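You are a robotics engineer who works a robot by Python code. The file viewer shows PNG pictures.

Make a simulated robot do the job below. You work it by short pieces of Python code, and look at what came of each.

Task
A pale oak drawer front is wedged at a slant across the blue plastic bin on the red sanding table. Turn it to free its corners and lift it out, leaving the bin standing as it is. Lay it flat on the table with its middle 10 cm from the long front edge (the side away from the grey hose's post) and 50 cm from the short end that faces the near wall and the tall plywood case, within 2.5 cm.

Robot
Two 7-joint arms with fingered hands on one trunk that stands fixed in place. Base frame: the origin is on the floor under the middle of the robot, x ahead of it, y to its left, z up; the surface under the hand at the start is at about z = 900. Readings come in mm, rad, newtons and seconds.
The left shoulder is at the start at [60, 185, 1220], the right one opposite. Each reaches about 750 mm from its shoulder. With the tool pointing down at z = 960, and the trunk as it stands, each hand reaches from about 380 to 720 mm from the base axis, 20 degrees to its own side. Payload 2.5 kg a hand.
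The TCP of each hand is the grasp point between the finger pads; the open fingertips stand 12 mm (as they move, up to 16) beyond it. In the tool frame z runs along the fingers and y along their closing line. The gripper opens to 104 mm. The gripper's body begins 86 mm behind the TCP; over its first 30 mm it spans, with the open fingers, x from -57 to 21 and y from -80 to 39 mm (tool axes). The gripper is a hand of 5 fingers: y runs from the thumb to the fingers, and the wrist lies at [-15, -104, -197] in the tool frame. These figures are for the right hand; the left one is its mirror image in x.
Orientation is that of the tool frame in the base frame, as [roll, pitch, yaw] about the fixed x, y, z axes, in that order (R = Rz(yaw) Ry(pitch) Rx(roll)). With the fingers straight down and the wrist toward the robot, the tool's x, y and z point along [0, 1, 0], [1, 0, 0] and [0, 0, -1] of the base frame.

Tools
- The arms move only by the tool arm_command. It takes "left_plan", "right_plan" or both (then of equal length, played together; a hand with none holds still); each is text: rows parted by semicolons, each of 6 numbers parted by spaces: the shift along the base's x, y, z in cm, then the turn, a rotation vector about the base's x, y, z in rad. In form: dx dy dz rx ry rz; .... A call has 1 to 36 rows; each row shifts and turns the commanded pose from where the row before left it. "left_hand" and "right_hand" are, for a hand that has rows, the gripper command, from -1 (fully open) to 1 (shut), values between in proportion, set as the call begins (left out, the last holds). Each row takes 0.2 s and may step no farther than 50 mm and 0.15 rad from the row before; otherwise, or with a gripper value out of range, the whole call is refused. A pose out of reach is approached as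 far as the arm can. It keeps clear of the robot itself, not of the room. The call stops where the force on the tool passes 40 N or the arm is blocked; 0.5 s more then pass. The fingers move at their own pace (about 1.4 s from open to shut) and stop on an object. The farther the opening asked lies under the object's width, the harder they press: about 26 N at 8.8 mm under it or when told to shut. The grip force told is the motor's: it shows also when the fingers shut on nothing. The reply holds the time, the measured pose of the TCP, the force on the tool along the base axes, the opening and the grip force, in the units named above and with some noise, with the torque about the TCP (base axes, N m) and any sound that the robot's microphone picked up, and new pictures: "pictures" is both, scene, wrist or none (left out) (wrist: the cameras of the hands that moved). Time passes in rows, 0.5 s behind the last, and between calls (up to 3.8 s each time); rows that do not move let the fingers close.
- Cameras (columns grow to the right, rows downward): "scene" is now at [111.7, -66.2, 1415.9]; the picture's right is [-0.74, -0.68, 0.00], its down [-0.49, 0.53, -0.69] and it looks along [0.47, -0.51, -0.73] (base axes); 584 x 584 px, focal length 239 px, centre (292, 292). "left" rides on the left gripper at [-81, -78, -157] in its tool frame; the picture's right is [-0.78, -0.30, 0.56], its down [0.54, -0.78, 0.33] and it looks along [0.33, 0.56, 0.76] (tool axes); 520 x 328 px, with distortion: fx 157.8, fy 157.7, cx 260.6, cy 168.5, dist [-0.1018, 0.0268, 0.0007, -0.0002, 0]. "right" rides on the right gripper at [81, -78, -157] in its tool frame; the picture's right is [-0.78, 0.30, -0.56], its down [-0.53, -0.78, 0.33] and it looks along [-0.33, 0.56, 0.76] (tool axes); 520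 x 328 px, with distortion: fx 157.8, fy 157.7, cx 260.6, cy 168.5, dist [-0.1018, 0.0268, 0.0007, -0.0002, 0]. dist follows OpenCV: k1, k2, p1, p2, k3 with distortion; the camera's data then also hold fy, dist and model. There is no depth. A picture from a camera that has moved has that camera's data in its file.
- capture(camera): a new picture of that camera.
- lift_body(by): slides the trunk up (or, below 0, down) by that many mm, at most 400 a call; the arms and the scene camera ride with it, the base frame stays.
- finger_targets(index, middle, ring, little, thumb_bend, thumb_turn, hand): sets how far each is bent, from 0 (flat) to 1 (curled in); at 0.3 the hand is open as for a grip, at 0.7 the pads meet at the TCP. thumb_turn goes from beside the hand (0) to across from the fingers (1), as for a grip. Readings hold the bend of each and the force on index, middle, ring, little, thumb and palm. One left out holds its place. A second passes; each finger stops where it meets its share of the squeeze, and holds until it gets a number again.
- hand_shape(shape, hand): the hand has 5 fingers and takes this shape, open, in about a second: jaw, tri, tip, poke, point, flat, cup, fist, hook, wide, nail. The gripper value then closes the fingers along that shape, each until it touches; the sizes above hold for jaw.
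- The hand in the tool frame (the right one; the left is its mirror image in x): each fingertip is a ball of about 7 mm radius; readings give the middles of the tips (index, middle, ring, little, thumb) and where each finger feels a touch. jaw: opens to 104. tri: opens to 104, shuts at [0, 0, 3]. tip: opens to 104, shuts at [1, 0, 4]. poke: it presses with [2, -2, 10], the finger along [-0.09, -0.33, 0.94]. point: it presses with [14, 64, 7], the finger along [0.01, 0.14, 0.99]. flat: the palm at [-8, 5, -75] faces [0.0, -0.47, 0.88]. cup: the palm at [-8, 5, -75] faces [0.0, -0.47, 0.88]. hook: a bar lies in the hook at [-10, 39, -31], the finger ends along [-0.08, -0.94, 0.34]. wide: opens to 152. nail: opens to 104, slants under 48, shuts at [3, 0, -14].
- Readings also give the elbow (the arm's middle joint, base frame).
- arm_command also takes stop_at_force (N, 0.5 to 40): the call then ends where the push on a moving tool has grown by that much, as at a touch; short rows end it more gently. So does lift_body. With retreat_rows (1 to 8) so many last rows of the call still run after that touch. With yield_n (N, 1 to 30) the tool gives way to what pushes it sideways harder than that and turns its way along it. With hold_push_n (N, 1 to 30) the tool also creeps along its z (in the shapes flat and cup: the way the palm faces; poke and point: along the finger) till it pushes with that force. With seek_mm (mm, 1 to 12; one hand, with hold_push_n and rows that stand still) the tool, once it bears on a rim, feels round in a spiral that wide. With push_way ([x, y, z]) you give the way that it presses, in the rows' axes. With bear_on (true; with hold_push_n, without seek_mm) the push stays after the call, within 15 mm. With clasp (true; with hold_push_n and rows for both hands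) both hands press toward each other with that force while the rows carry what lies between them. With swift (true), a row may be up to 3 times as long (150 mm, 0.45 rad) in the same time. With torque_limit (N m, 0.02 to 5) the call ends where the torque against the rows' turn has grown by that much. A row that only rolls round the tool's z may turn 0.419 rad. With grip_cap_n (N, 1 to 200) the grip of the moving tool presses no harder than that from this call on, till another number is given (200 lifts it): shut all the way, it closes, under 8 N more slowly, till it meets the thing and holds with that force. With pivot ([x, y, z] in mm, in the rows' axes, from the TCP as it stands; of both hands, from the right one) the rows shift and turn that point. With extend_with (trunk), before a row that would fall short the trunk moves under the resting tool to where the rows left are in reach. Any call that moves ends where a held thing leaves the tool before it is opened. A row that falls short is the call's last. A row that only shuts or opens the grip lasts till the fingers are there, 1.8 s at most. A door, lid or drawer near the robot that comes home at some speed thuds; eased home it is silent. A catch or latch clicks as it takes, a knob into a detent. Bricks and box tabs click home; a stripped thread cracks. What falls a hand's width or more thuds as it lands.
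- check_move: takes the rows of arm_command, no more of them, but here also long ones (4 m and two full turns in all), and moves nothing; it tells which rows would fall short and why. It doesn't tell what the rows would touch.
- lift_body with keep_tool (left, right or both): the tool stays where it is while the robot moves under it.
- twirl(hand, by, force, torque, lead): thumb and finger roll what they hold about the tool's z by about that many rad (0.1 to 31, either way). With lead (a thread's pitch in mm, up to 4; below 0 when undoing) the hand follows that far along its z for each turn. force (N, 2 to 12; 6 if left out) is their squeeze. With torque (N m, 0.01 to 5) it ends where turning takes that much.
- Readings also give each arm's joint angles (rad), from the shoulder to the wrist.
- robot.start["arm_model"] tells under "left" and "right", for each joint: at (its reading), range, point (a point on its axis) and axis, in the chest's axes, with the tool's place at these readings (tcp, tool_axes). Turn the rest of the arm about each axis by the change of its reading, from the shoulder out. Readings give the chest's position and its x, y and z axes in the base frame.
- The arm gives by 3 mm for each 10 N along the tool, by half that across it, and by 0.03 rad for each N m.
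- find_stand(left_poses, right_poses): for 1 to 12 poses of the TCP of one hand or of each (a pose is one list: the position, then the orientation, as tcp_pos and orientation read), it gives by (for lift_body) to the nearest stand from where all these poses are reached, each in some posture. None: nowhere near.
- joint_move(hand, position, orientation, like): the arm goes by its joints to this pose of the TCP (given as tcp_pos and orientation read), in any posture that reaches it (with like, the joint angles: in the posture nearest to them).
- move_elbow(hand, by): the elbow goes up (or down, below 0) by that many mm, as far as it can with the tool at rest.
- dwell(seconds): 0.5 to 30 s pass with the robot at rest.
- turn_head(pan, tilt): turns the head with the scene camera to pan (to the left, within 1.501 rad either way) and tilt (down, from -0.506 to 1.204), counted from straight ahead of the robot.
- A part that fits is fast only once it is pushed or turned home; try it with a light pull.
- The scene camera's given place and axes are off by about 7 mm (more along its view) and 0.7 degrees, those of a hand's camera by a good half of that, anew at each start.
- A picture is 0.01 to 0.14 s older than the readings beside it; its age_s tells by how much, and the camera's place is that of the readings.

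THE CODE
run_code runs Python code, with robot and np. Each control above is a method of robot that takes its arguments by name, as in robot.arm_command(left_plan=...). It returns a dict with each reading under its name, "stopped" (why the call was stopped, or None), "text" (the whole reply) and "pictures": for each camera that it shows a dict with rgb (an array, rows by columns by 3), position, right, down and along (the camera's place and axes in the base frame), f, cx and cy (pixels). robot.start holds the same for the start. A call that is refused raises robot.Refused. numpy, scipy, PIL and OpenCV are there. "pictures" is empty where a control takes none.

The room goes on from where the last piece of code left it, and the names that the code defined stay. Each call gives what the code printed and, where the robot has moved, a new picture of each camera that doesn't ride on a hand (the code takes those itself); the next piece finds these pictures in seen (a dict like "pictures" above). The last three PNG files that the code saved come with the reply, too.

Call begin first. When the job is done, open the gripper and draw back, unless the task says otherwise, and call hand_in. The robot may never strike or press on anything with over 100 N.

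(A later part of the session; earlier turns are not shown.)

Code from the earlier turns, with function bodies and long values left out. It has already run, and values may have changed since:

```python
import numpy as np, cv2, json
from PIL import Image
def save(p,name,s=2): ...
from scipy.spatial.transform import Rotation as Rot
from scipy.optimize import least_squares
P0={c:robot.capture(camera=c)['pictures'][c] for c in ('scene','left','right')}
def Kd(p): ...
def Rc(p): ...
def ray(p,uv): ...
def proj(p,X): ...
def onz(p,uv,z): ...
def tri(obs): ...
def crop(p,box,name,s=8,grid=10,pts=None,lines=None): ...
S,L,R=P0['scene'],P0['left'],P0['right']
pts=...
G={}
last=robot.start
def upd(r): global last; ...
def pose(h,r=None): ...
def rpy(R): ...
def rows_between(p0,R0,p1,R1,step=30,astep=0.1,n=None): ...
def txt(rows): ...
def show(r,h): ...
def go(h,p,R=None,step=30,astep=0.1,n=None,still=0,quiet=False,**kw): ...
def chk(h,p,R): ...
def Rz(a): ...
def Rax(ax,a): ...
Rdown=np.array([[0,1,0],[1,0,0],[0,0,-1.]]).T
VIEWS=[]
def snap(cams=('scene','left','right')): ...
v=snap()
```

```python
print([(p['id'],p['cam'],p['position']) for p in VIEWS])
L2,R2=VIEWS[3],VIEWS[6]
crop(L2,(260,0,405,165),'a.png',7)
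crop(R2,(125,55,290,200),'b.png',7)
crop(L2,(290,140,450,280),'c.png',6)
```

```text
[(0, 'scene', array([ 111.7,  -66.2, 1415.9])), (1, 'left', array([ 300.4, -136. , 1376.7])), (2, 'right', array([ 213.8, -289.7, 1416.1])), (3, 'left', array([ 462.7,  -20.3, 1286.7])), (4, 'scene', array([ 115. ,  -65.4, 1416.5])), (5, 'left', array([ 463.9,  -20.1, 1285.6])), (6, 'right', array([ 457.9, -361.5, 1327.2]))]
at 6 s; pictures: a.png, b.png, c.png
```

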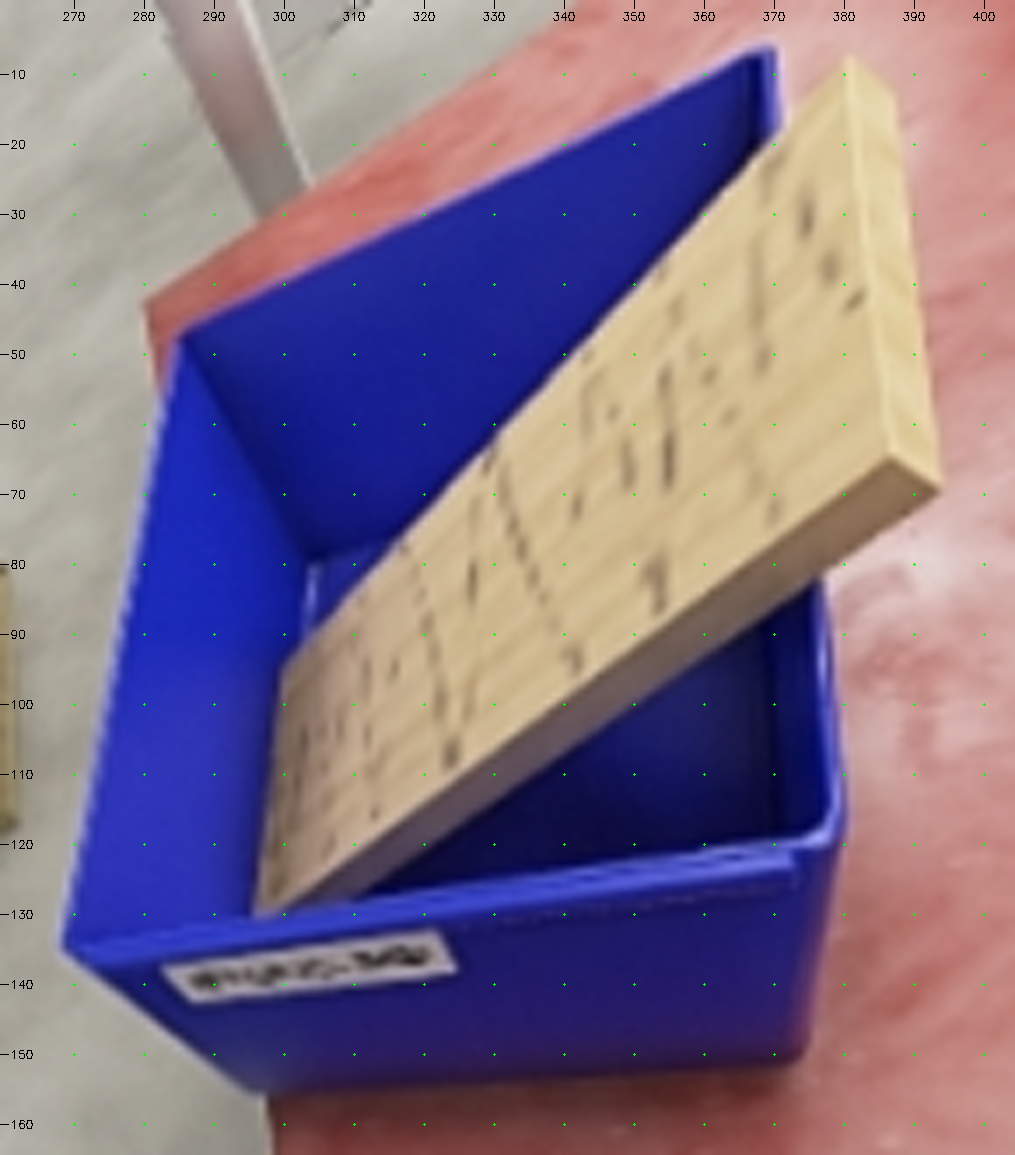

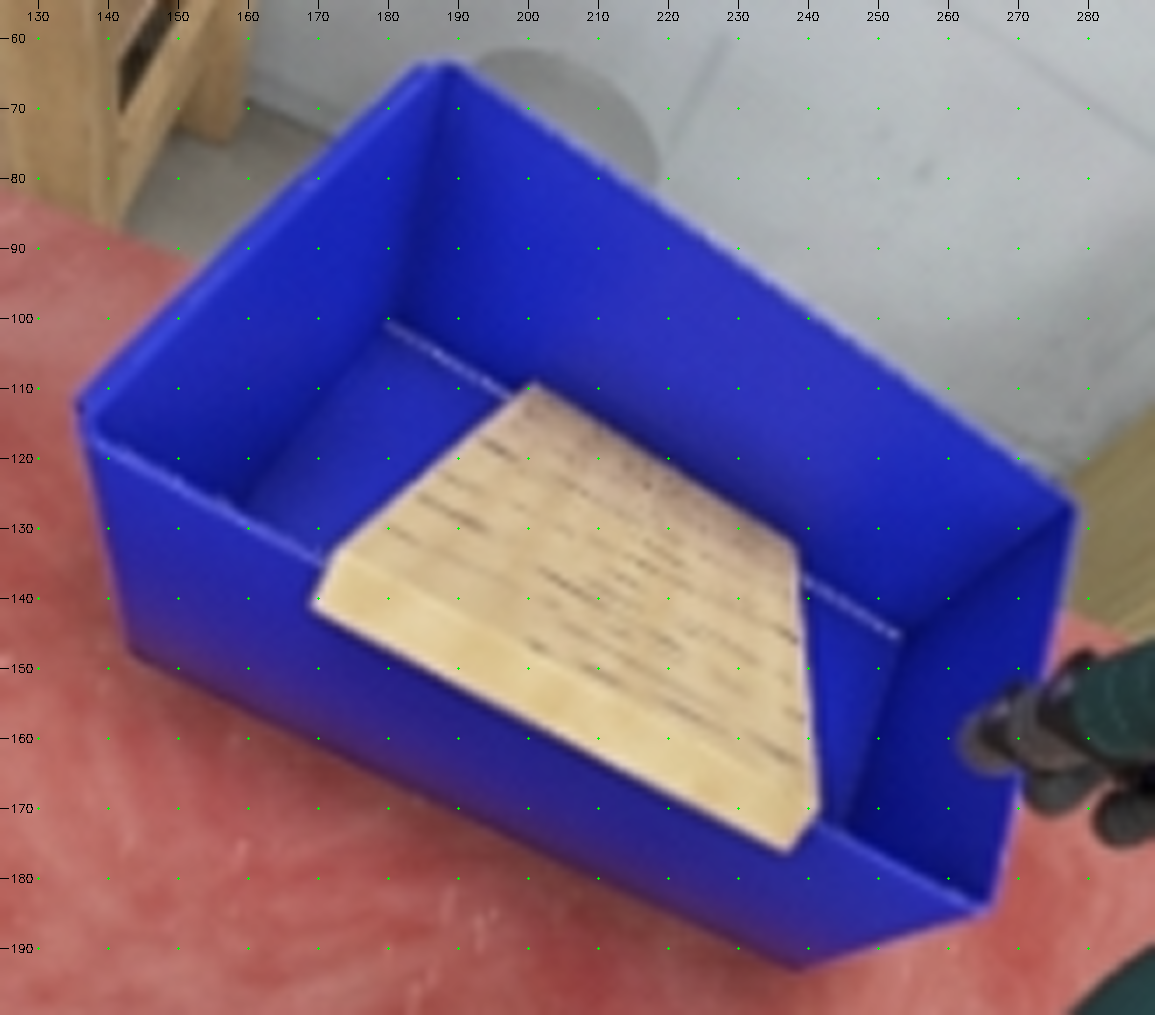

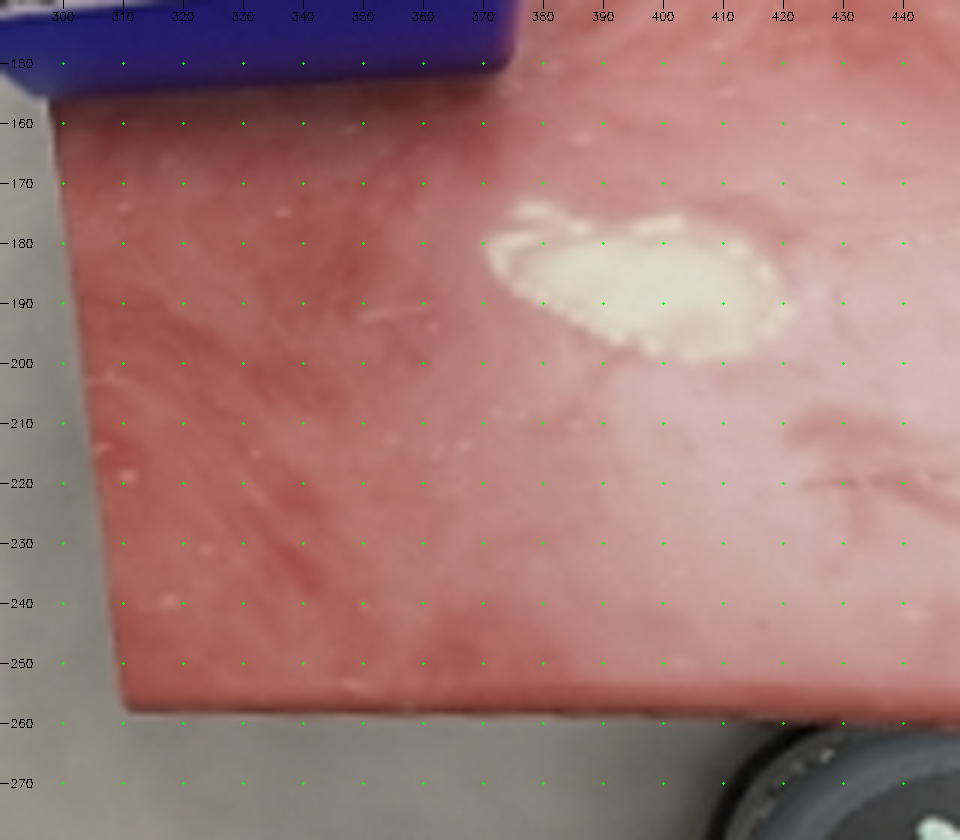

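```python
add={
'bd_top_near':[(L2,(386.7,64.5)),(R2,(172.3,133))],
'bd_top_far':[(L2,(380.7,7.3)),(R2,(241.7,170.3))],
'bd_und_near':[(L2,(394,69.5)),(R2,(168.6,141))],
'bd_und_far':[(L2,(387,13)),(R2,(237.3,176.6))],
'bd_low_near':[(L2,(295.7,130)),(R2,(201,109))],
'bd_low_far':[(L2,(299.7,94.5)),(R2,(238.5,132.5))],
'rim_nl':[(L2,(268.5,133)),(R2,(189,63))],
'rim_fl':[(L2,(284.5,47)),(R2,(278.7,126.7))],
'rim_fr':[(L2,(370.3,5.7)),(R2,(266.3,184.7))],
'rim_nr':[(L2,(378.5,119)),(R2,(137.3,116.3))],
'bot_nr':[(L2,(374.5,151)),(R2,(143,148))],
'bot_fr':[(R2,(239,193.3))],
'bot_nl':[(L2,(295,155.7))],
'tab_fl':[(L2,(279.7,42.7))],
}
for k in add: pts[k]+=add[k]
pts['bd_low_near']=[o for o in pts['bd_low_near'] if o[0] is not S]
pts['tab_nl']=[(S,(74.5,416)),(L,(266,200)),(R,(96.5,77.5)),(L2,(310,256.5)),(R2,(61.5,56))]
pts['door_nl']+= [(R2,(125.5,228.5))]
pts['case_top_a']=[(S,(80.5,138.5)),(R,(307,37)),(L2,(191,47))]
del pts['case_top_a']
def adj(p,d):
    q=dict(p); R0=Rc(p); Rn=R0@Rot.from_rotvec(d[3:]).as_matrix()
    q['position']=np.array(p['position'])+R0@d[:3]; q['right'],q['down'],q['along']=Rn.T
    return q
cams=['scene','left','right']
def BA(pts,verbose=True):
    names=list(pts); X0=np.array([tri(pts[k])[0] for k in names])
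    ids=sorted({o[0]['id'] for k in names for o in pts[k]})
    sig={'scene':np.r_[5,5,8,[0.008]*3],'left':np.r_[3,3,4,[0.005]*3],'right':np.r_[3,3,4,[0.005]*3]}
    sv=np.r_[[0.8]*3,[0.002]*3]
    def f(x):
        D=x[:18].reshape(3,6); E=x[18:18+6*len(ids)].reshape(-1,6); X=x[18+6*len(ids):].reshape(-1,3)
        C={i:adj(VIEWS[i],D[cams.index(VIEWS[i]['cam'])]*sig[VIEWS[i]['cam']]+E[j]*sv) for j,i in enumerate(ids)}
        res=[D.ravel(),E.ravel()]
        for k,Xk in zip(names,X):
            for p,uv in pts[k]: res.append((proj(C[p['id']],Xk)[0]-uv)/0.5)
        return np.concatenate(res)
    s=least_squares(f,np.r_[np.zeros(18+6*len(ids)),X0.ravel()],loss='soft_l1',f_scale=2,x_scale='jac')
    D={c:s.x[6*i:6*i+6]*sig[c] for i,c in enumerate(cams)}
    X=s.x[18+6*len(ids):].reshape(-1,3)
    if verbose:
        print('cost',s.cost,len(s.fun)); print(D); print(s.x[18:18+6*len(ids)].reshape(-1,6))
        i=18+6*len(ids)
        for k,Xk in zip(names,X):
            n=2*len(pts[k]); print(k,Xk.round(1),(s.fun[i:i+n]*0.5).round(1)); i+=n
    return D,dict(zip(names,X))
DC,G=BA(pts)
for a,b in [('bd_top_near','bd_top_far'),('bd_und_near','bd_und_far'),('bd_low_near','bd_low_far'),('bd_top_near','bd_low_near'),('bd_top_far','bd_low_far'),('bd_top_near','bd_und_near'),('bd_top_far','bd_und_far'),('rim_nl','rim_nr'),('rim_nr','rim_fr')]:
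    print(a,b,np.linalg.norm(G[a]-G[b]).round(1),G[b]-G[a])
```

```text
cost 26.18081139717437 196
{'scene': array([ 5.716, -0.738,  7.798,  0.003,  0.011,  0.002]), 'left': array([-0.982, -2.692,  1.829, -0.   ,  0.003,  0.   ]), 'right': array([-0.367, -0.291, -0.122,  0.002,  0.003, -0.   ])}
[[ 0.159 -0.024  0.088  0.085  0.287  0.048]
 [-0.248 -0.251 -0.069  0.526 -0.333  0.505]
 [-0.092  0.572  0.097 -0.821  0.304  0.395]
 [ 0.161  0.031  0.159 -0.55   0.554 -0.486]
 [ 0.059 -0.602 -0.104  1.06  -0.048 -0.399]]
bd_top_near [ 565.1 -242.3 1068.8] [-0.  -0.1 -0.   0.   0.3  0.3  0.1  0.1  0.  -0.2]
bd_top_far [ 637.8 -362.8 1068.7] [ 0.1  0.5  0.2  0.2 -0.3  0.1 -0.  -0.2  0.4 -0.4]
bd_und_near [ 556.8 -248.  1054.9] [-0.1 -0.2 -0.3  0.2 -0.  -0.1  0.2  0.1  0.2  0.2]
bd_und_far [ 629.5 -368.3 1053.7] [-0.2  0.4  0.2 -0.2 -0.1 -0.2  0.1  0.   0.2 -0.1]
bd_low_near [ 742.1 -137.4  928.5] [ 0.1 -0.2  0.4 -0.5  0.3  0.6  0.   0. ]
bd_low_far [ 817.7 -252.9  922.8] [ 0.   0.2  0.1  0.   0.1  0.   0.  -0.   0.1 -0.2]
rim_nl [ 714.   -71.4 1039.3] [ 0.1 -0.5 -0.   0.5  0.3 -0.1  0.1  0.5  0.1 -0.1]
rim_fl [ 868.7 -320.6 1035.3] [-0.1 -0.1  0.2  0.3 -0.1 -0.2  0.3  0.1  0.4 -0.1]
rim_fr [ 690.2 -424.5 1037.1] [ 0.  -0.1  0.3  0.3  0.3  0.1 -0.6 -0.4 -0.5  0. ]
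rim_nr [ 541.6 -175.1 1034. ] [-0.2  0.  -0.2 -0.2 -0.5  0.  -0.3 -0.4 -0.4  0.7]
bot_nr [ 548.  -176.2  905.9] [ 0.5  0.1 -0.   0.   0.1  0.6 -0.5 -0.4 -0.4 -0.5]
bot_fr [ 693.2 -416.1  902.8] [ 0.1 -0.1 -0.3 -0.2 -0.2  0.4 -0.  -0. ]
bot_nl [708.2 -76.8 908.4] [ 0.2  0.2 -0.7 -0.7  0.2  0.1]
tab_nl [524.6  99.1 899.9] [-0.1  0.  -0.5 -0.3  0.2 -0.   0.   0.1 -0.2  0.3]
tab_fl [1149.3 -515.8  894.5] [-0.1 -0.2  0.1  0.   0.2 -0.1  0.3  0.3]
door_nl [ 431.3 -323.3  932.4] [-0.  -0.   0.3 -0.2 -0.7  0.1  0.1 -0.2]
bd_top_near bd_top_far 140.7 [  72.709 -120.441   -0.089]
bd_und_near bd_und_far 140.5 [  72.655 -120.235   -1.149]
bd_low_near bd_low_far 138.1 [  75.602 -115.443   -5.684]
bd_top_near bd_low_near 249.1 [ 177.064  104.906 -140.291]
bd_top_far bd_low_far 256.4 [ 179.957  109.904 -145.886]
bd_top_near bd_und_near 17.2 [ -8.265  -5.709 -13.902]
bd_top_far bd_und_far 18.0 [ -8.319  -5.503 -14.962]
rim_nl rim_nr 201.2 [-172.348 -103.66    -5.382]
rim_nr rim_fr 290.3 [ 148.589 -249.356    3.106]
at 6 s; pictures: none, as the robot has not moved
```

```python
go('left',[450,120,1180],Rz(-25)@Rdown,quiet=True)
go('right',[400,-300,1180],Rz(0)@Rdown,still=1)
r=upd(robot.turn_head(pan=-0.6,tilt=0.6))
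r=upd(robot.hand_shape(shape='wide',hand='right')); print(r['right_fingertips'],r['right_bend'],r['right_finger_gap'])
save(robot.capture(camera='scene')['pictures']['scene'],'a.png')
for g in (-0.85,-0.7,-0.3,0.2,0.75):
    r=upd(robot.arm_command(right_plan='0 0 0 0 0 0',right_hand=g)); print(g,r['right_fingertips'],r['right_bend'],r['right_finger_gap'])
save(robot.capture(camera='scene')['pictures']['scene'],'b.png')
```

```text
t 10.6 stopped None
   right tcp_pos [397.3, -296.1, 1180.3]
   right orientation [-3.139, 0.001, 1.571]
   right contact_force [0.8, 0.6, 0.4]
   right wrist_torque [0.0, 0.02, 0.02]
   right finger_gap 103.6
   right finger_force 0.1
   right finger forces [0.1, 0.0, 0.0, 0.0, 0.1, 0.1]
   right joint angles [0.176, 2.169, 0.098, 2.058, 1.899, -0.965, 0.557]
   right elbow [53.1, -406.4, 1379.1]
[[5.8, 82.0, -14.2], [-10.7, 80.8, -10.9], [-28.7, 79.0, -13.3], [-45.2, 74.5, -34.8], [-1.4, -82.6, -13.8]] [0.14, 0.17, 0.16, 0.04, 0.0, 1.0] 149.8
-0.85 [[5.8, 76.3, -9.2], [-10.7, 75.4, -8.6], [-27.4, 77.9, -11.8], [-44.1, 72.4, -31.2], [0.9, -75.0, -8.2]] [0.2, 0.21, 0.17, 0.08, 0.0, 1.0] 141.8
-0.7 [[5.6, 70.9, -5.0], [-11.3, 72.1, -4.0], [-26.9, 72.4, -7.1], [-42.9, 69.2, -28.5], [0.0, -71.6, -6.7]] [0.23, 0.23, 0.21, 0.13, 0.0, 1.0] 128.8
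-0.3 [[6.4, 56.3, 3.5], [-10.4, 57.0, 3.6], [-26.6, 57.1, 0.6], [-43.1, 53.5, -17.9], [-0.4, -57.1, 2.4]] [0.32, 0.32, 0.32, 0.33, 0.33, 0.97] 95.9
0.2 [[6.2, 37.6, 4.0], [-11.3, 38.2, 4.1], [-27.7, 38.1, 0.6], [-42.9, 39.9, -11.3], [0.3, -38.2, 2.8]] [0.47, 0.46, 0.47, 0.47, 0.46, 1.0] 61.5
0.75 [[6.2, 15.5, 3.7], [-11.0, 15.5, 2.8], [-27.3, 17.3, -0.7], [-41.9, 18.7, -11.9], [0.1, -18.8, 3.2]] [0.63, 0.63, 0.63, 0.63, 0.63, 1.0] 18.4
at 19 s; pictures: scene, a.png, b.png
```

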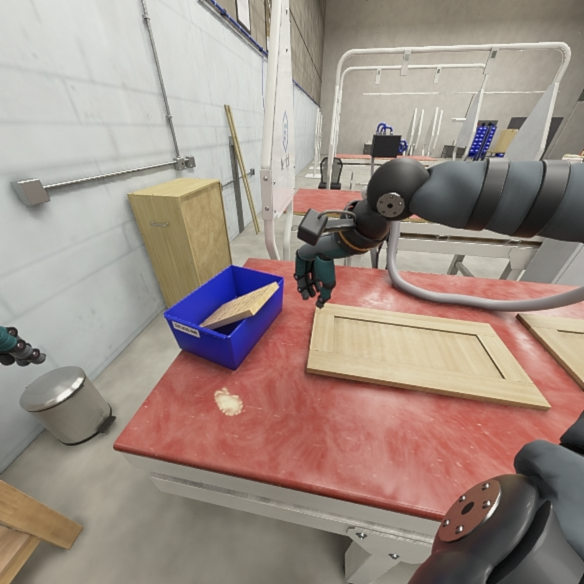

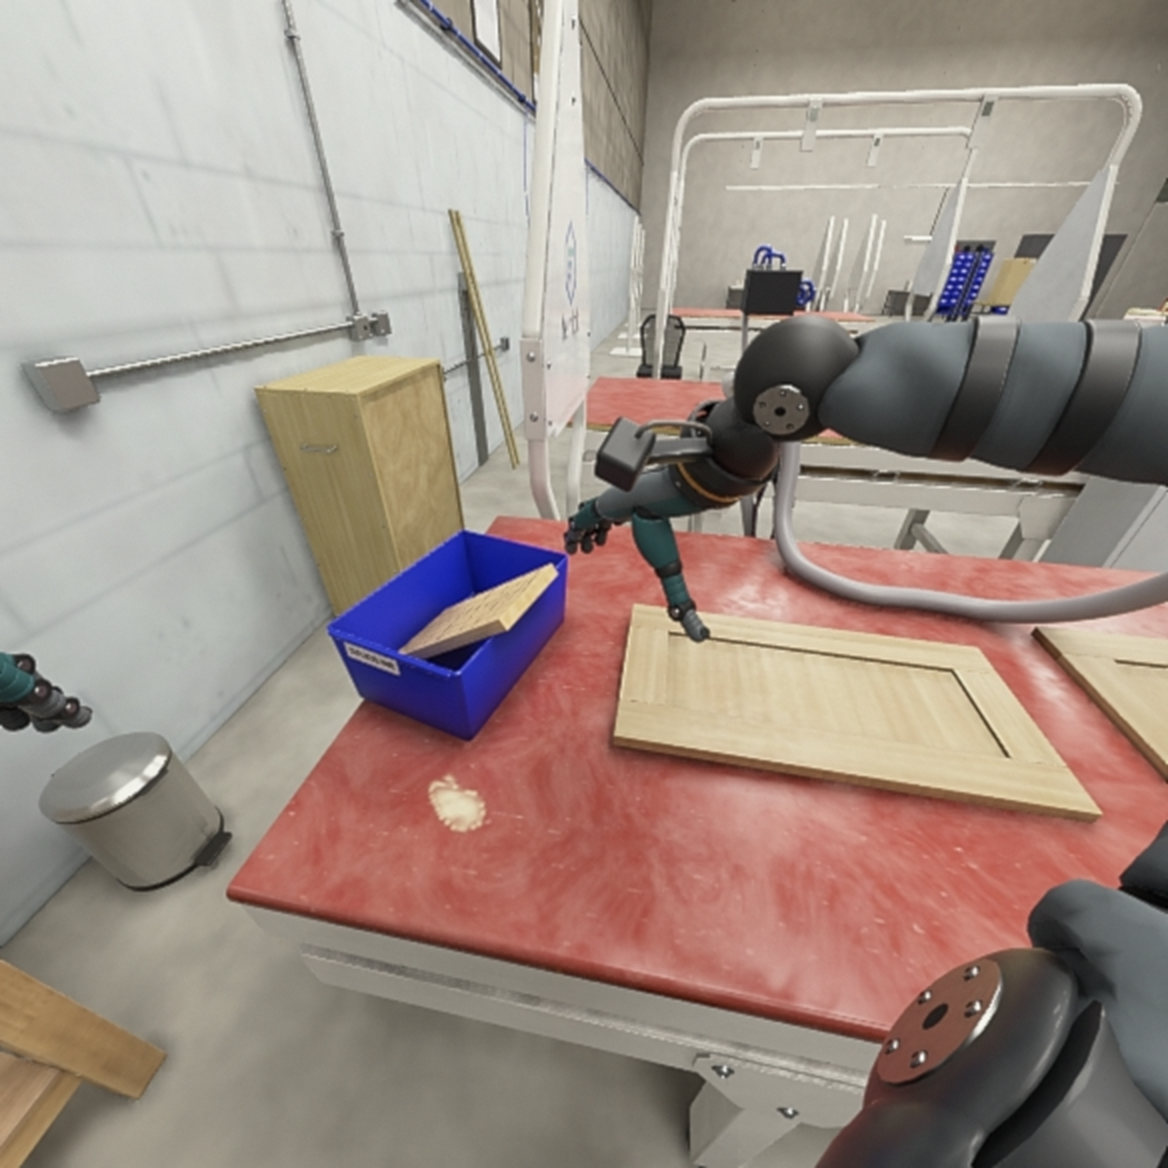

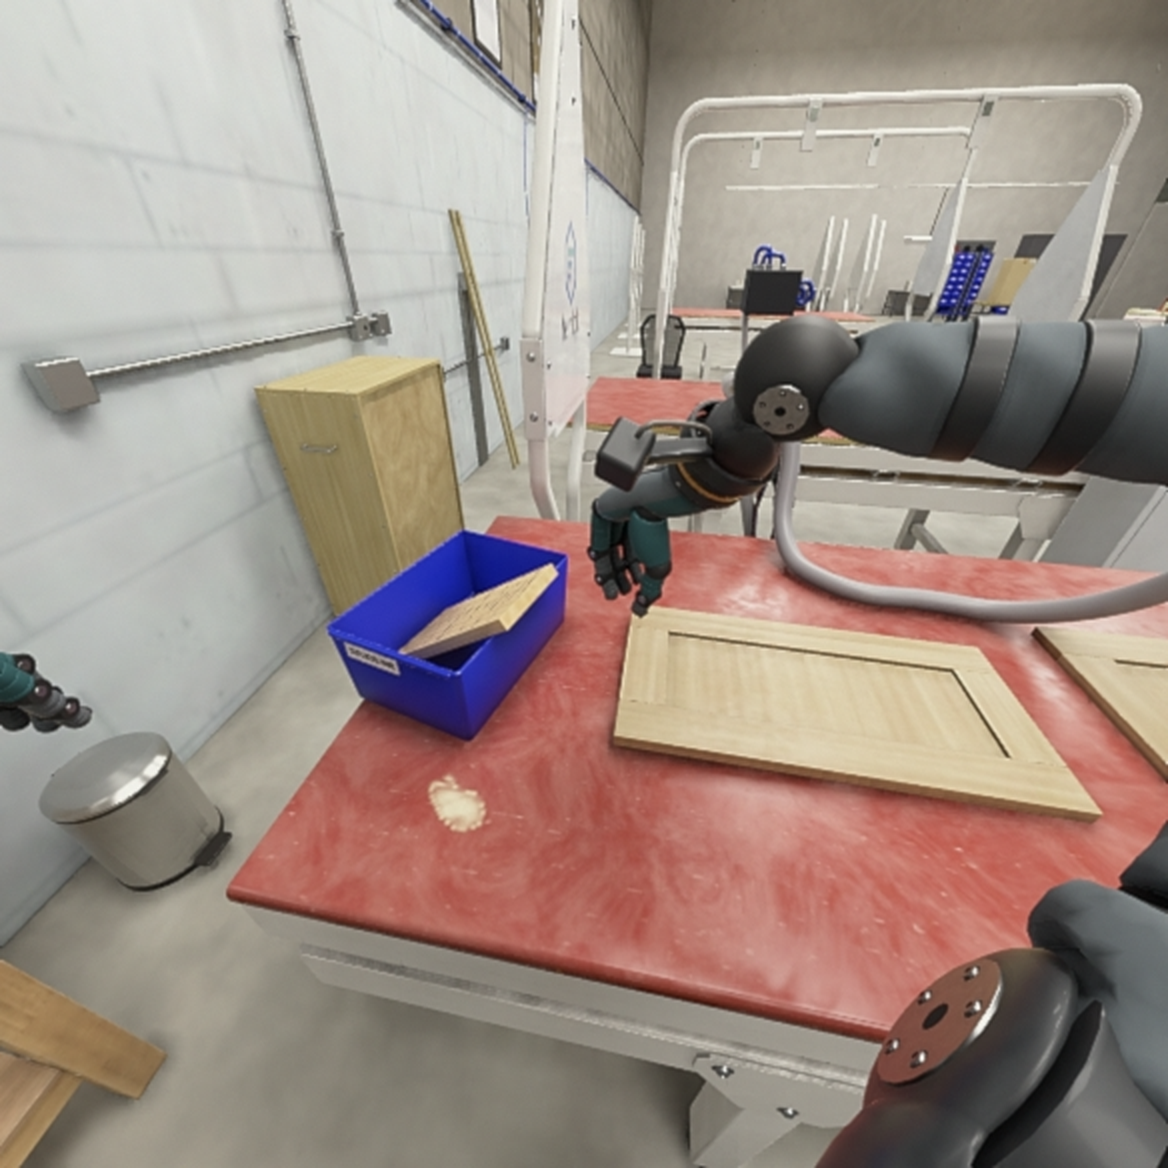

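```python
AM=robot.start['arm_model']
def fk(h,q,chest=None,full=False):
    m=AM[h]; chest=np.array(last['chest position']) if chest is None else np.array(chest,float)
    Rm=np.eye(3); t=np.zeros(3); P=[];A=[]
    for i in range(7):
        p=np.array(m['point'][i]); a=np.array(m['axis'][i]); a=a/np.linalg.norm(a)
        P.append(Rm@p+t+chest); A.append(Rm@a)
        Ri=cv2.Rodrigues(a*(q[i]-m['at'][i]))[0]
        t=t+Rm@(p-Ri@p); Rm=Rm@Ri
    T=np.array(m['tool_axes']).T
    p=Rm@np.array(m['tcp'])+t+chest; R=Rm@T
    return (p,R,np.array(P),np.array(A)) if full else (p,R)
for h in ('left','right'):
    p,R_=fk(h,last[h+'_joint angles']); print(p,last[h+'_tcp_pos'],R_.round(2).tolist(),last['chest position'])
def ik(h,p,R,q0,chest=None,wq=0.02,mid=0.0):
    rg=np.array(AM[h]['range']); q0=np.clip(q0,rg[:,0]+0.06,rg[:,1]-0.06)
    def f(q):
        pp,RR=fk(h,q,chest); return np.r_[(pp-p)/100,Rot.from_matrix(RR@R.T).as_rotvec()*2,wq*(q-q0),mid*((q-rg.mean(1))/(rg[:,1]-rg[:,0])*2)**3]
    s=least_squares(f,q0,bounds=(rg[:,0]+0.05,rg[:,1]-0.05))
    return s.x,np.linalg.norm(s.fun[:6])*100
def iks(h,p,R,chest=None,n=14):
    rg=np.array(AM[h]['range']); out=[]; rs=np.random.RandomState(0)
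    for i in range(n):
        q,e=ik(h,np.array(p,float),R,rs.uniform(rg[:,0],rg[:,1])*0.8,chest,wq=0.0,mid=0.03)
        if e<2 and not any(np.abs(q-o).max()<0.3 for o in out): out.append(q)
    for q in out: print('    q',q.round(2),'elbow',fk(h,q,chest,True)[2][3].round(0),'wrist',fk(h,q,chest,True)[2][5].round(0))
    return out
Z=np.array([0,0,1.])
hv=np.array([0.857,0.515,0]); hv/=np.linalg.norm(hv); bv=np.array([hv[1],-hv[0],0])
def Rpitch(hd,deg):
    # tool z pitched deg below horizontal along hd; fingers (+y) on the upper/forward side. deg>90: swung past vertical
    t=np.radians(deg); z=np.cos(t)*hd-np.sin(t)*Z; y=np.sin(t)*hd+np.cos(t)*Z
    return np.array([np.cross(y,z),y,z]).T
Uend=np.mean([G[k] for k in('bd_top_near','bd_top_far','bd_und_near','bd_und_far')],0)
av=Rpitch(hv,34.5)[:,2]; nv=Rpitch(hv,34.5)[:,1]
print('pick'); iks('right',Uend+12*av,Rpitch(hv,34.5))
print('hang'); iks('right',Uend*[1,1,0]+50*hv+[0,0,1300],Rpitch(hv,90))
print('hang up75'); iks('right',Uend*[1,1,0]+30*hv+[0,0,1300],Rpitch(hv,80),[2.7,-2.9,1295])
uv_=np.array([-0.713,-0.701,0]); wv=np.array([0.701,-0.713,0]); C=G['tab_nl']+500*uv_+100*wv; print(C)
print('i'); iks('right',C-114*uv_+[0,0,25],Rpitch(-uv_,155))
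print('ii'); iks('right',C+114*uv_+[0,0,25],Rpitch(uv_,155))
print('ii hang'); iks('right',C-114*uv_+[0,0,245],Rpitch(uv_,90))
print('overhang thumb up'); iks('right',[60,-330,909],Rpitch(np.array([-1.,0,0]),175))
print('overhang thumb down'); iks('right',[60,-330,909],Rpitch(np.array([1.,0,0]),5))
```

```text
[ 446.897  123.336 1181.954] [449.9, 119.3, 1180.4] [[0.42, 0.91, 0.01], [0.91, -0.42, -0.0], [-0.0, 0.01, -1.0]] [3.5, 0.4, 1220.9]
[ 394.503 -292.741 1183.954] [398.0, -296.7, 1181.3] [[-0.0, 1.0, 0.0], [1.0, 0.0, -0.0], [-0.0, 0.0, -1.0]] [3.5, 0.4, 1220.9]
pick
    q [ 0.79  1.06 -0.9   1.17  0.05  0.57  1.18] elbow [ 173. -410. 1129.] wrist [ 423. -427. 1080.]
    q [ 1.32  1.12 -1.76  1.17 -2.37 -0.68 -2.37] elbow [ 190. -417. 1185.] wrist [ 423. -427. 1080.]
    q [ 0.56  0.44  0.37  1.17  1.61 -1.06 -1.27] elbow [ 206. -304. 1028.] wrist [ 423. -427. 1080.]
hang
hang up75
    q [ 1.83  0.53 -0.97  0.39  1.48 -1.41 -0.67] elbow [ 290. -307. 1370.] wrist [ 513. -373. 1476.]
    q [ 1.92  0.55 -1.42  0.39 -1.25  1.33  2.46] elbow [ 284. -311. 1381.] wrist [ 513. -373. 1476.]
    q [1.99 0.18 1.79 0.39 1.87 1.45 2.07] elbow [ 300. -254. 1399.] wrist [ 513. -373. 1476.]
    q [ 1.89  0.19  1.31  0.38 -0.78 -1.54 -1.01] elbow [ 306. -255. 1384.] wrist [ 513. -373. 1476.]
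[ 238.216 -322.725  899.917]
i
    q [ 1.53  0.7  -1.95  1.65  1.59 -1.64  0.18] elbow [ 279. -342. 1205.] wrist [ 426. -159. 1103.]
    q [ 1.51  0.7  -1.93  1.66 -1.56  1.66 -2.95] elbow [ 278. -342. 1202.] wrist [ 425. -159. 1103.]
ii
    q [-0.9   0.39  1.24  1.96 -1.66  1.71 -1.43] elbow [-125. -304. 1066.] wrist [  50. -486. 1103.]
    q [ 0.78  2.23 -1.92  1.96 -0.36  0.58 -2.14] elbow [ -50. -407. 1324.] wrist [  50. -486. 1103.]
    q [-0.72  2.19 -1.3   1.96  1.15  0.98  2.95] elbow [ 157. -413. 1324.] wrist [  50. -486. 1103.]
    q [ 2.11  0.89  1.95  1.96 -1.83 -1.18 -0.27] elbow [ 197. -404. 1295.] wrist [  50. -486. 1103.]
    q [-0.42  2.15 -1.42  1.96 -2.18 -0.82 -0.08] elbow [ 117. -419. 1340.] wrist [  50. -486. 1103.]
ii hang
    q [-0.6   2.52  0.75  1.86 -0.85  1.94  0.04] elbow [ 201. -329. 1400.] wrist [ 383. -159. 1342.]
overhang thumb up
    q [-0.57  1.46 -1.79  2.09  1.56  1.63  2.51] elbow [  30. -448. 1182.] wrist [-127. -315. 1030.]
    q [-0.57  1.46 -1.8   2.09 -1.58 -1.63 -0.63] elbow [  30. -448. 1182.] wrist [-127. -315. 1030.]
    q [ 2.19  1.68  1.76  2.09 -1.61 -1.58 -0.63] elbow [  22. -448. 1190.] wrist [-127. -315. 1030.]
overhang thumb down
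at 19 s; pictures: none, as the robot has not moved
```

```python
def RA(hd,th): return Rpitch(-np.array(hd),180-th)   # thumb on top, tool z along hd pitched th down
print(RA(hv,25))
ch=[3.5,0.4,1220.9]; chu=[3.5,0.4,1290]
Tp=Uend+15*av
print('pre'); iks('right',Tp-70*av,RA(hv,30),ch)
print('pick'); sol=iks('right',Tp,RA(hv,30),ch)
print('pick up'); sol2=iks('right',Tp,RA(hv,30),chu)
way=[(Tp,RA(hv,30)),(Tp+[0,0,190],RA(hv,30)),(Tp+[0,0,200]-150*hv,RA(hv,30)),(C+50*uv_+[0,0,250],RA(-uv_,30)),(C+110*uv_+[0,0,25],RA(-uv_,25)),(C+115*uv_+[0,0,15],RA(-uv_,65))]
for q in sol2:
    print('start',q.round(2))
    for (p0,R0),(p1,R1) in zip(way[:-1],way[1:]):
        rv=Rot.from_matrix(R1@R0.T).as_rotvec()
        for t in np.linspace(0,1,7)[1:]:
            q,e=ik('right',p0+(p1-p0)*t,Rot.from_rotvec(rv*t).as_matrix()@R0,q,chu,wq=0.03,mid=0.02)
        print('     ',q.round(2),round(e,1),fk('right',q,chu,True)[2][3].round(0))
```

```text
[[ 0.515 -0.362  0.777]
 [-0.857 -0.218  0.467]
 [-0.    -0.906 -0.423]]
pre
    q [ 1.66  1.1  -1.49  1.32 -1.44  1.36 -0.32] elbow [ 200. -414. 1237.] wrist [ 449. -377. 1282.]
    q [-0.82  2.22  0.57  1.32  2.27 -1.    2.65] elbow [ 197. -391. 1326.] wrist [ 449. -377. 1282.]
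    q [ 1.63  1.1  -1.44  1.32  1.68 -1.38  2.83] elbow [ 200. -413. 1234.] wrist [ 449. -377. 1282.]
    q [ 1.96 -0.14  1.94  1.32 -1.63 -1.42  1.46] elbow [ 313. -164. 1318.] wrist [ 449. -377. 1282.]
    q [-0.8   2.24  0.52  1.32 -0.83  0.98 -0.51] elbow [ 198. -388. 1331.] wrist [ 449. -377. 1282.]
pick
    q [ 1.56  0.89 -1.48  1.1  -1.48  1.27 -0.35] elbow [ 245. -380. 1223.] wrist [ 498. -347. 1242.]
    q [-1.1   2.38  0.7   1.1   2.34 -0.93  2.62] elbow [ 250. -358. 1302.] wrist [ 498. -347. 1242.]
    q [ 1.47  0.88 -1.3   1.1   1.56 -1.34  2.79] elbow [ 247. -378. 1209.] wrist [ 498. -347. 1242.]
    q [ 1.76 -0.15  1.85  1.1  -1.45 -1.41  1.64] elbow [ 326. -160. 1268.] wrist [ 499. -347. 1242.]
    q [-1.07  2.41  0.62  1.1  -0.72  0.91 -0.56] elbow [ 251. -353. 1309.] wrist [ 498. -347. 1242.]
pick up
    q [ 1.37  0.88 -1.41  1.08 -1.54  1.14 -0.38] elbow [ 245. -378. 1258.] wrist [ 498. -347. 1242.]
    q [ 0.97  0.68 -0.52  1.08  1.03 -1.5   2.67] elbow [ 249. -344. 1184.] wrist [ 498. -347. 1242.]
    q [ 1.58 -0.15  1.79  1.08 -1.27 -1.35  1.6 ] elbow [ 330. -160. 1288.] wrist [ 499. -347. 1242.]
start [ 1.37  0.88 -1.41  1.08 -1.54  1.14 -0.38]
      [ 1.82  0.79 -1.43  0.91 -1.47  1.56 -0.38] 0.0 [ 259. -359. 1344.]
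      [ 1.95  1.31 -1.47  1.44 -1.38  1.67 -0.35] 0.0 [ 142. -438. 1326.]
      [ 1.73  2.43 -1.4   2.27 -1.16  1.62 -0.88] 0.1 [-130. -373. 1263.]
      [ 1.55  2.3  -2.33  1.81 -1.09  0.75 -1.68] 0.1 [-108. -394. 1280.]
      [ 0.91  1.92 -1.84  2.22 -2.1   0.94 -0.26] 0.1 [  -2. -442. 1333.]
start [ 0.97  0.68 -0.52  1.08  1.03 -1.5   2.67]
      [ 1.53  0.67 -0.72  0.91  1.15 -1.81  2.72] 0.0 [ 281. -339. 1297.]
      [ 1.56  1.27 -0.97  1.44  1.64 -1.78  2.8 ] 0.0 [ 156. -435. 1302.]
      [ 1.55  2.46 -1.35  2.27  2.04 -1.48  2.2 ] 0.1 [-137. -367. 1299.]
      [ 1.58  2.32 -2.33  1.81  2.01 -0.78  1.48] 0.0 [-112. -390. 1274.]
      [ 1.07  1.94 -1.96  2.22  1.04 -0.99  2.84] 0.1 [ -14. -440. 1323.]
start [ 1.58 -0.15  1.79  1.08 -1.27 -1.35  1.6 ]
      [ 1.94 -0.09  1.71  0.91 -1.53 -1.63  1.82] 0.0 [ 314. -176. 1387.]
      [ 2.17 -0.07  1.76  1.44 -1.8  -1.64  1.31] 0.0 [ 286. -183. 1441.]
      [ 2.34  0.22  1.56  2.27 -2.09 -1.39  0.02] 0.0 [ 246. -261. 1471.]
      [ 2.04  1.11  2.22  1.81 -1.83 -0.94 -0.27] 0.0 [ 161. -431. 1329.]
      [ 1.86  0.47  2.4   2.22 -0.93 -0.48 -0.59] 0.1 [ 289. -316. 1344.]
at 19 s; pictures: none, as the robot has not moved
```

```python
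r=upd(robot.hand_shape(shape='jaw',hand='right'))
r=upd(robot.lift_body(by=60)); print(r['chest position'],r['right_tcp_pos'],r['trunk travel left (down, up)'])
Pp=Tp-130*av+[0,0,60]
q,e=ik('right',Pp,RA(hv,30),np.array([1.5,1.2,-1.45,1.5,-1.5,1.3,-0.35]),mid=0.02); print(Pp,q,e)
r=upd(robot.joint_move(hand='right',position=Pp.tolist(),orientation=rpy(RA(hv,30)),like=q.tolist())); show(r,'right')
r=upd(robot.turn_head(pan=-1.5,tilt=0.7)); save(r['pictures']['scene'],'a.png',1)
r=upd(robot.turn_head(pan=-0.55,tilt=0.65))
v=snap(); save(v['right'],'b.png'); save(v['left'],'c.png')
```

```text
[2.6, -1.7, 1280.1] [398.5, -295.9, 1240.9] [-835.0, 15.0]
[ 516.055 -354.159 1186.63 ] [ 1.691  1.239 -1.379  1.442 -1.439  1.5   -0.318] 0.018008046677228988
t 26.8 stopped None
   right tcp_pos [515.6, -354.9, 1185.7]
   right orientation [-2.096, 0.003, -1.029]
   right contact_force [-0.5, -0.7, -0.4]
   right wrist_torque [0.01, 0.03, -0.01]
   right finger_gap 96.5
   right finger_force 0.0
   right finger forces [0.0, 0.0, 0.1, 0.0, 0.0, 0.0]
   right joint angles [1.648, 1.25, -1.309, 1.47, -1.457, 1.524, -0.302]
   right elbow [162.1, -435.6, 1293.8]
at 32 s; pictures: scene, a.png, b.png, c.png
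```

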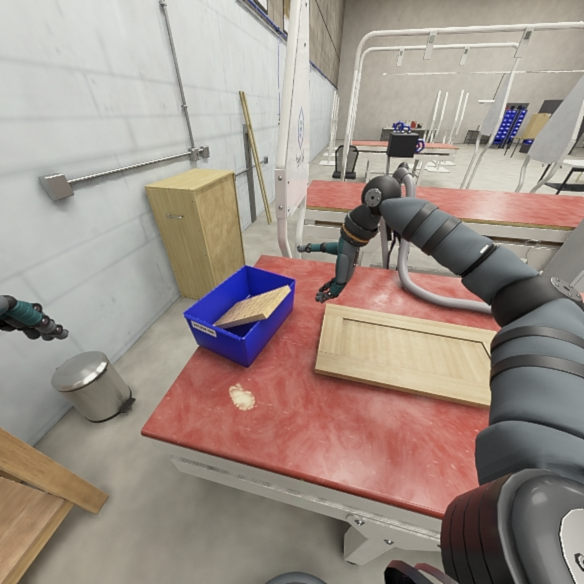

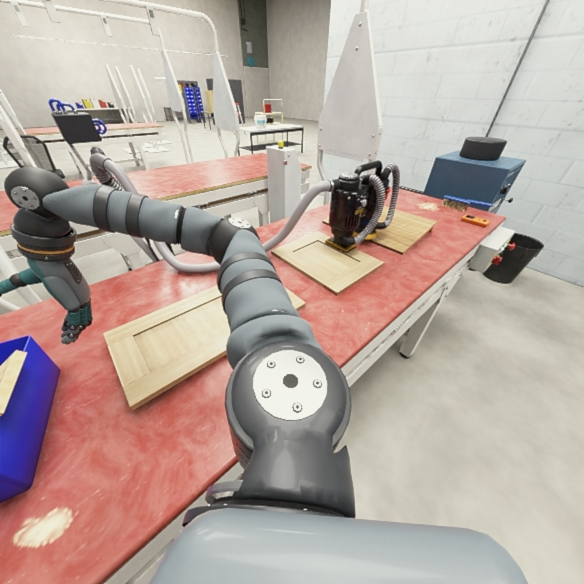

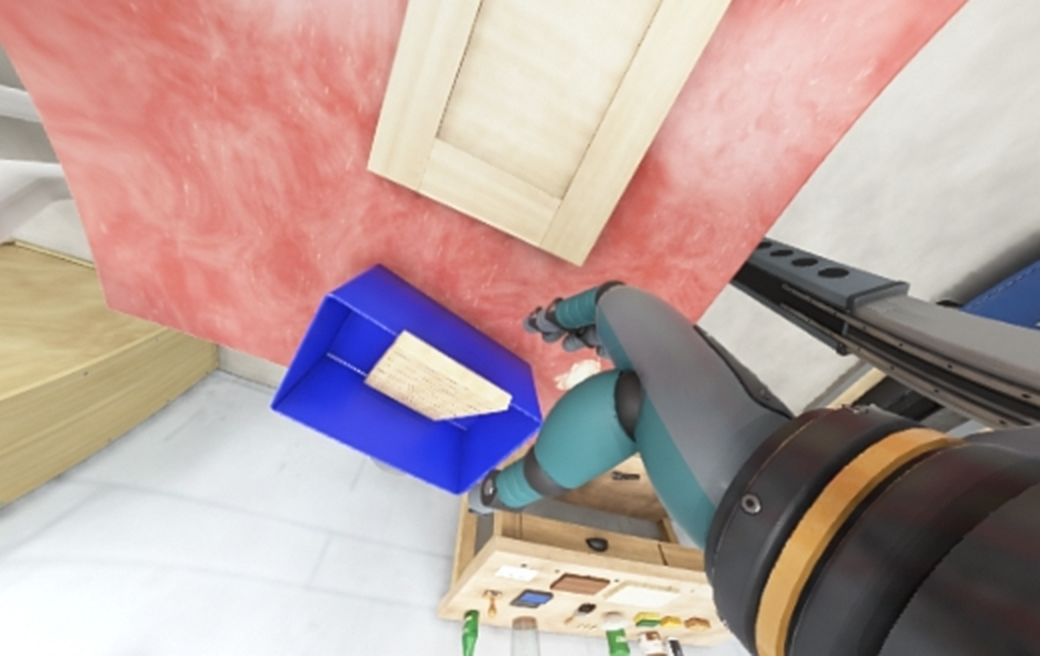

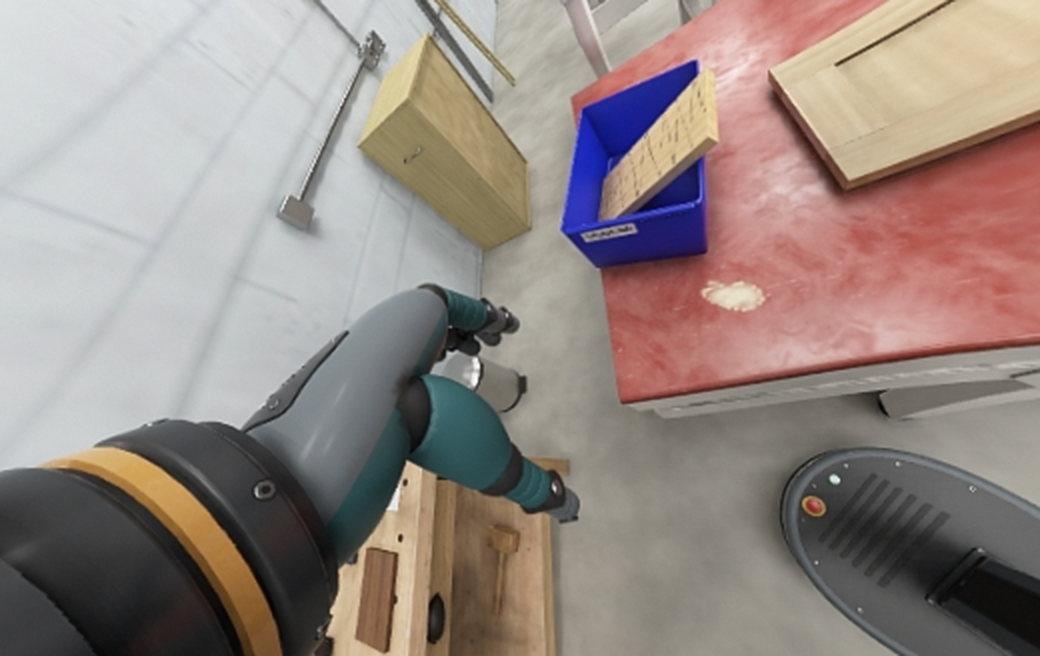

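```python
hd=np.array([np.cos(np.radians(-40)),np.sin(np.radians(-40)),0])
print(chk('left',[590,5,1075],Rpitch(hd,35)))
r=go('left',[590,5,1075],Rpitch(hd,35),still=1,stop_at_force=None) if False else go('left',[590,5,1075],Rpitch(hd,35),still=1)
r=go('right',Uend-55*av,RA(hv,28),step=15,still=2,right_hand=0.0)
v=snap(); save(v['right'],'b.png'); save(v['left'],'c.png')
```

```text
every row is in reach
left fingertips at the last pose, as now bent (base frame): [[615.0, -22.0, 1120.0], [627.0, -10.0, 1120.0], [636.0, 5.0, 1123.0], [632.0, 27.0, 1132.0], [567.0, 26.0, 1025.0]]
t 36.6 stopped None
   left tcp_pos [591.3, 5.1, 1074.6]
   left orientation [2.186, 0.006, 0.869]
   left contact_force [0.0, 0.0, 0.1]
   left wrist_torque [-0.01, 0.01, -0.02]
   left finger_gap 104.0
   left finger_force 0.0
   left finger forces [0.0, 0.0, 0.1, 0.0, 0.0, 0.1]
   left joint angles [0.703, 0.557, -0.92, 1.513, -0.271, 0.0, 1.138]
   left elbow [225.9, 312.4, 1107.7]
t 38.9 stopped None
   right tcp_pos [558.7, -328.6, 1093.5]
   right orientation [-2.058, 0.0, -1.035]
   right contact_force [0.0, -0.3, -0.5]
   right wrist_torque [0.0, 0.02, 0.02]
   right finger_gap 52.4
   right finger_force 0.0
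   right finger forces [0.0, 0.0, 0.0, 0.1, 0.0, 0.0]
   right joint angles [1.422, 1.152, -1.367, 1.417, -1.517, 1.204, -0.302]
   right elbow [188.6, -426.6, 1268.6]
at 39 s; pictures: scene, b.png, c.png
```

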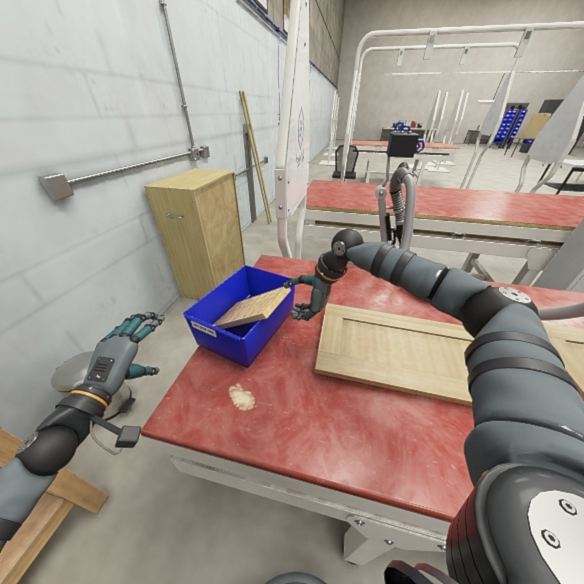

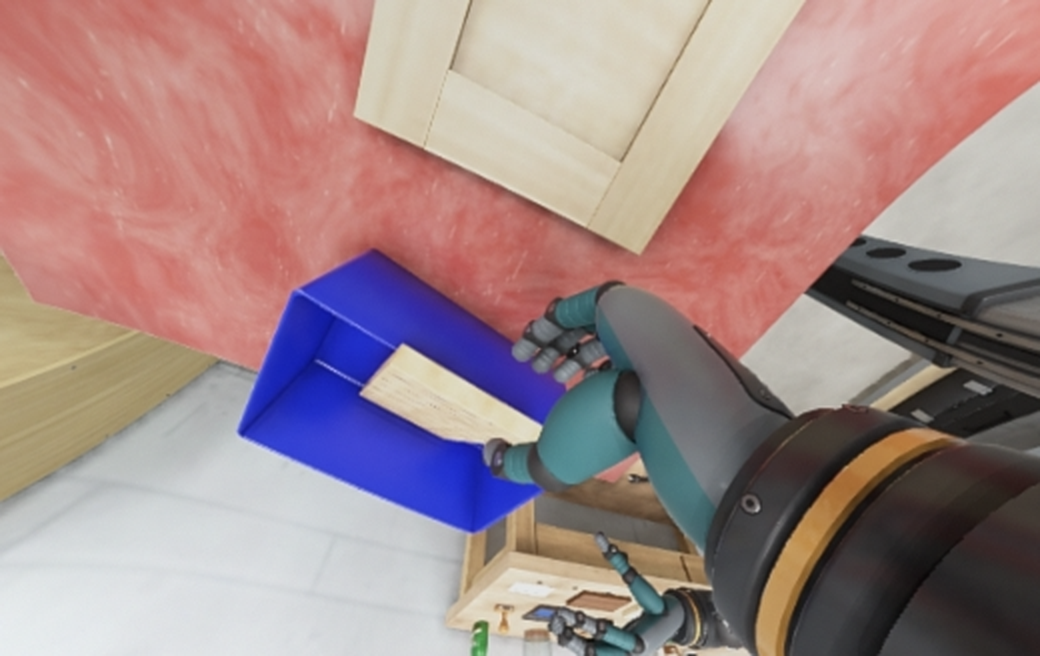

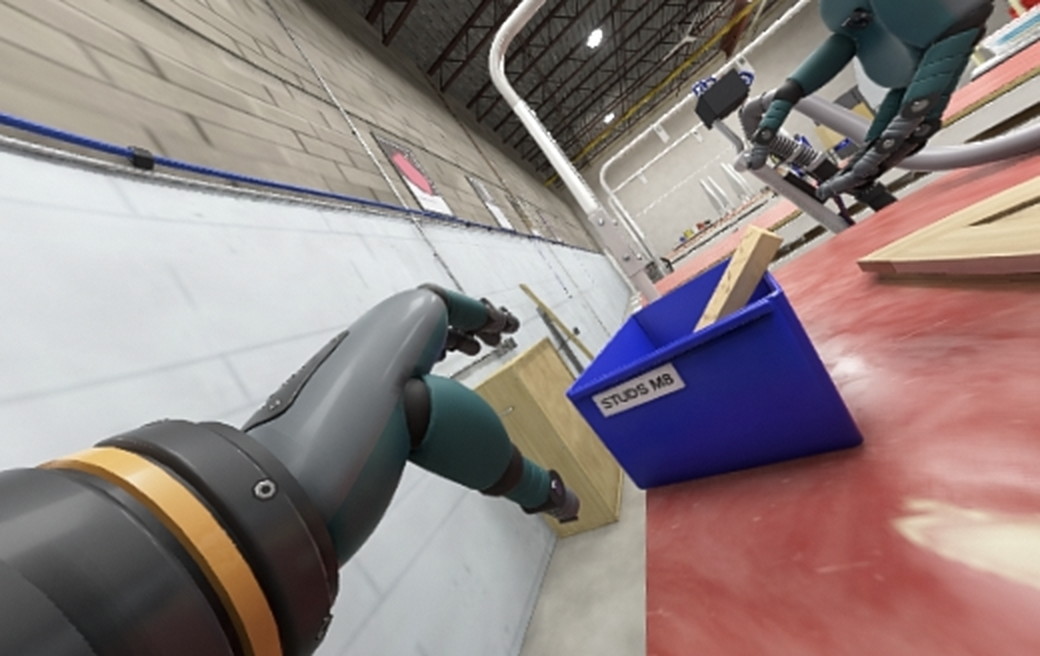

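```python
def cal(p): return adj(p,DC[p['cam']])
def rect(p,target,name,f=900,size=(1000,760),up=(0,0,1),lines=(),pts=(),balls=()):
    p=cal(p); o=np.array(p['position']); z=np.array(target,float)-o; z/=np.linalg.norm(z)
    x=np.cross(z,up); x/=np.linalg.norm(x); y=np.cross(z,x); Rv=np.array([x,y,z]).T
    K,d=Kd(p); Kn=np.array([[f,0,size[0]/2],[0,f,size[1]/2],[0,0,1.]])
    m1,m2=cv2.initUndistortRectifyMap(K,d,Rv.T@Rc(p),Kn,size,cv2.CV_32FC1)
    im=cv2.remap(np.asarray(p['rgb']).astype(np.uint8),m1,m2,cv2.INTER_CUBIC)
    q=dict(position=o,right=x,down=y,along=z,f=f,cx=size[0]/2,cy=size[1]/2,rgb=im.copy())
    I=lambda X:tuple(int(round(t)) for t in proj(q,X)[0])
    for a,b,*c in lines: cv2.line(im,I(a),I(b),c[0] if c else (0,255,0),1,cv2.LINE_AA)
    for X in pts: cv2.circle(im,I(X),3,(255,0,255),1)
    for X in balls: cv2.circle(im,I(X),int(7*f/((np.array(X)-o)@z)),(255,255,0),1,cv2.LINE_AA)
    Image.fromarray(im).save(name); return q
BL,BW,BT=252,140,18
def boxlines(end,a,b,col=(0,255,0)):
    n=np.cross(b,a); n*=np.sign(n[2])
    c=lambda i,j,k:end+a*BL*i+b*BW*(j-.5)+n*BT*(k-.5)
    Ls=[]
    for j in(0,1):
        for k in(0,1): Ls+=[(c(0,j,k),c(1,j,k),col),(c(j,0,k),c(j,1,k),col),(c(j,k,0),c(j,k,1),col)]
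    return Ls
rimL=[(G[a],G[b],(255,128,0)) for a,b in [('rim_nl','rim_nr'),('rim_nr','rim_fr'),('rim_fr','rim_fl'),('rim_fl','rim_nl'),('rim_nr','bot_nr'),('rim_fr','bot_fr')]]
def tips(h,r=None):
    r=r or last; p,R=pose(h,r); return np.array(r[h+'_fingertips'])@R.T+p
print(v['left']['position'])
ML=boxlines(Uend,av,bv)+rimL
ql=rect(v['left'],Uend,'a.png',f=1200,lines=ML,balls=tips('right'))
qr=rect(v['right'],Uend,'b.png',f=800,lines=ML,balls=tips('right'))
```

```text
[ 405.3   53.7 1100.6]
at 39 s; pictures: a.png, b.png
```

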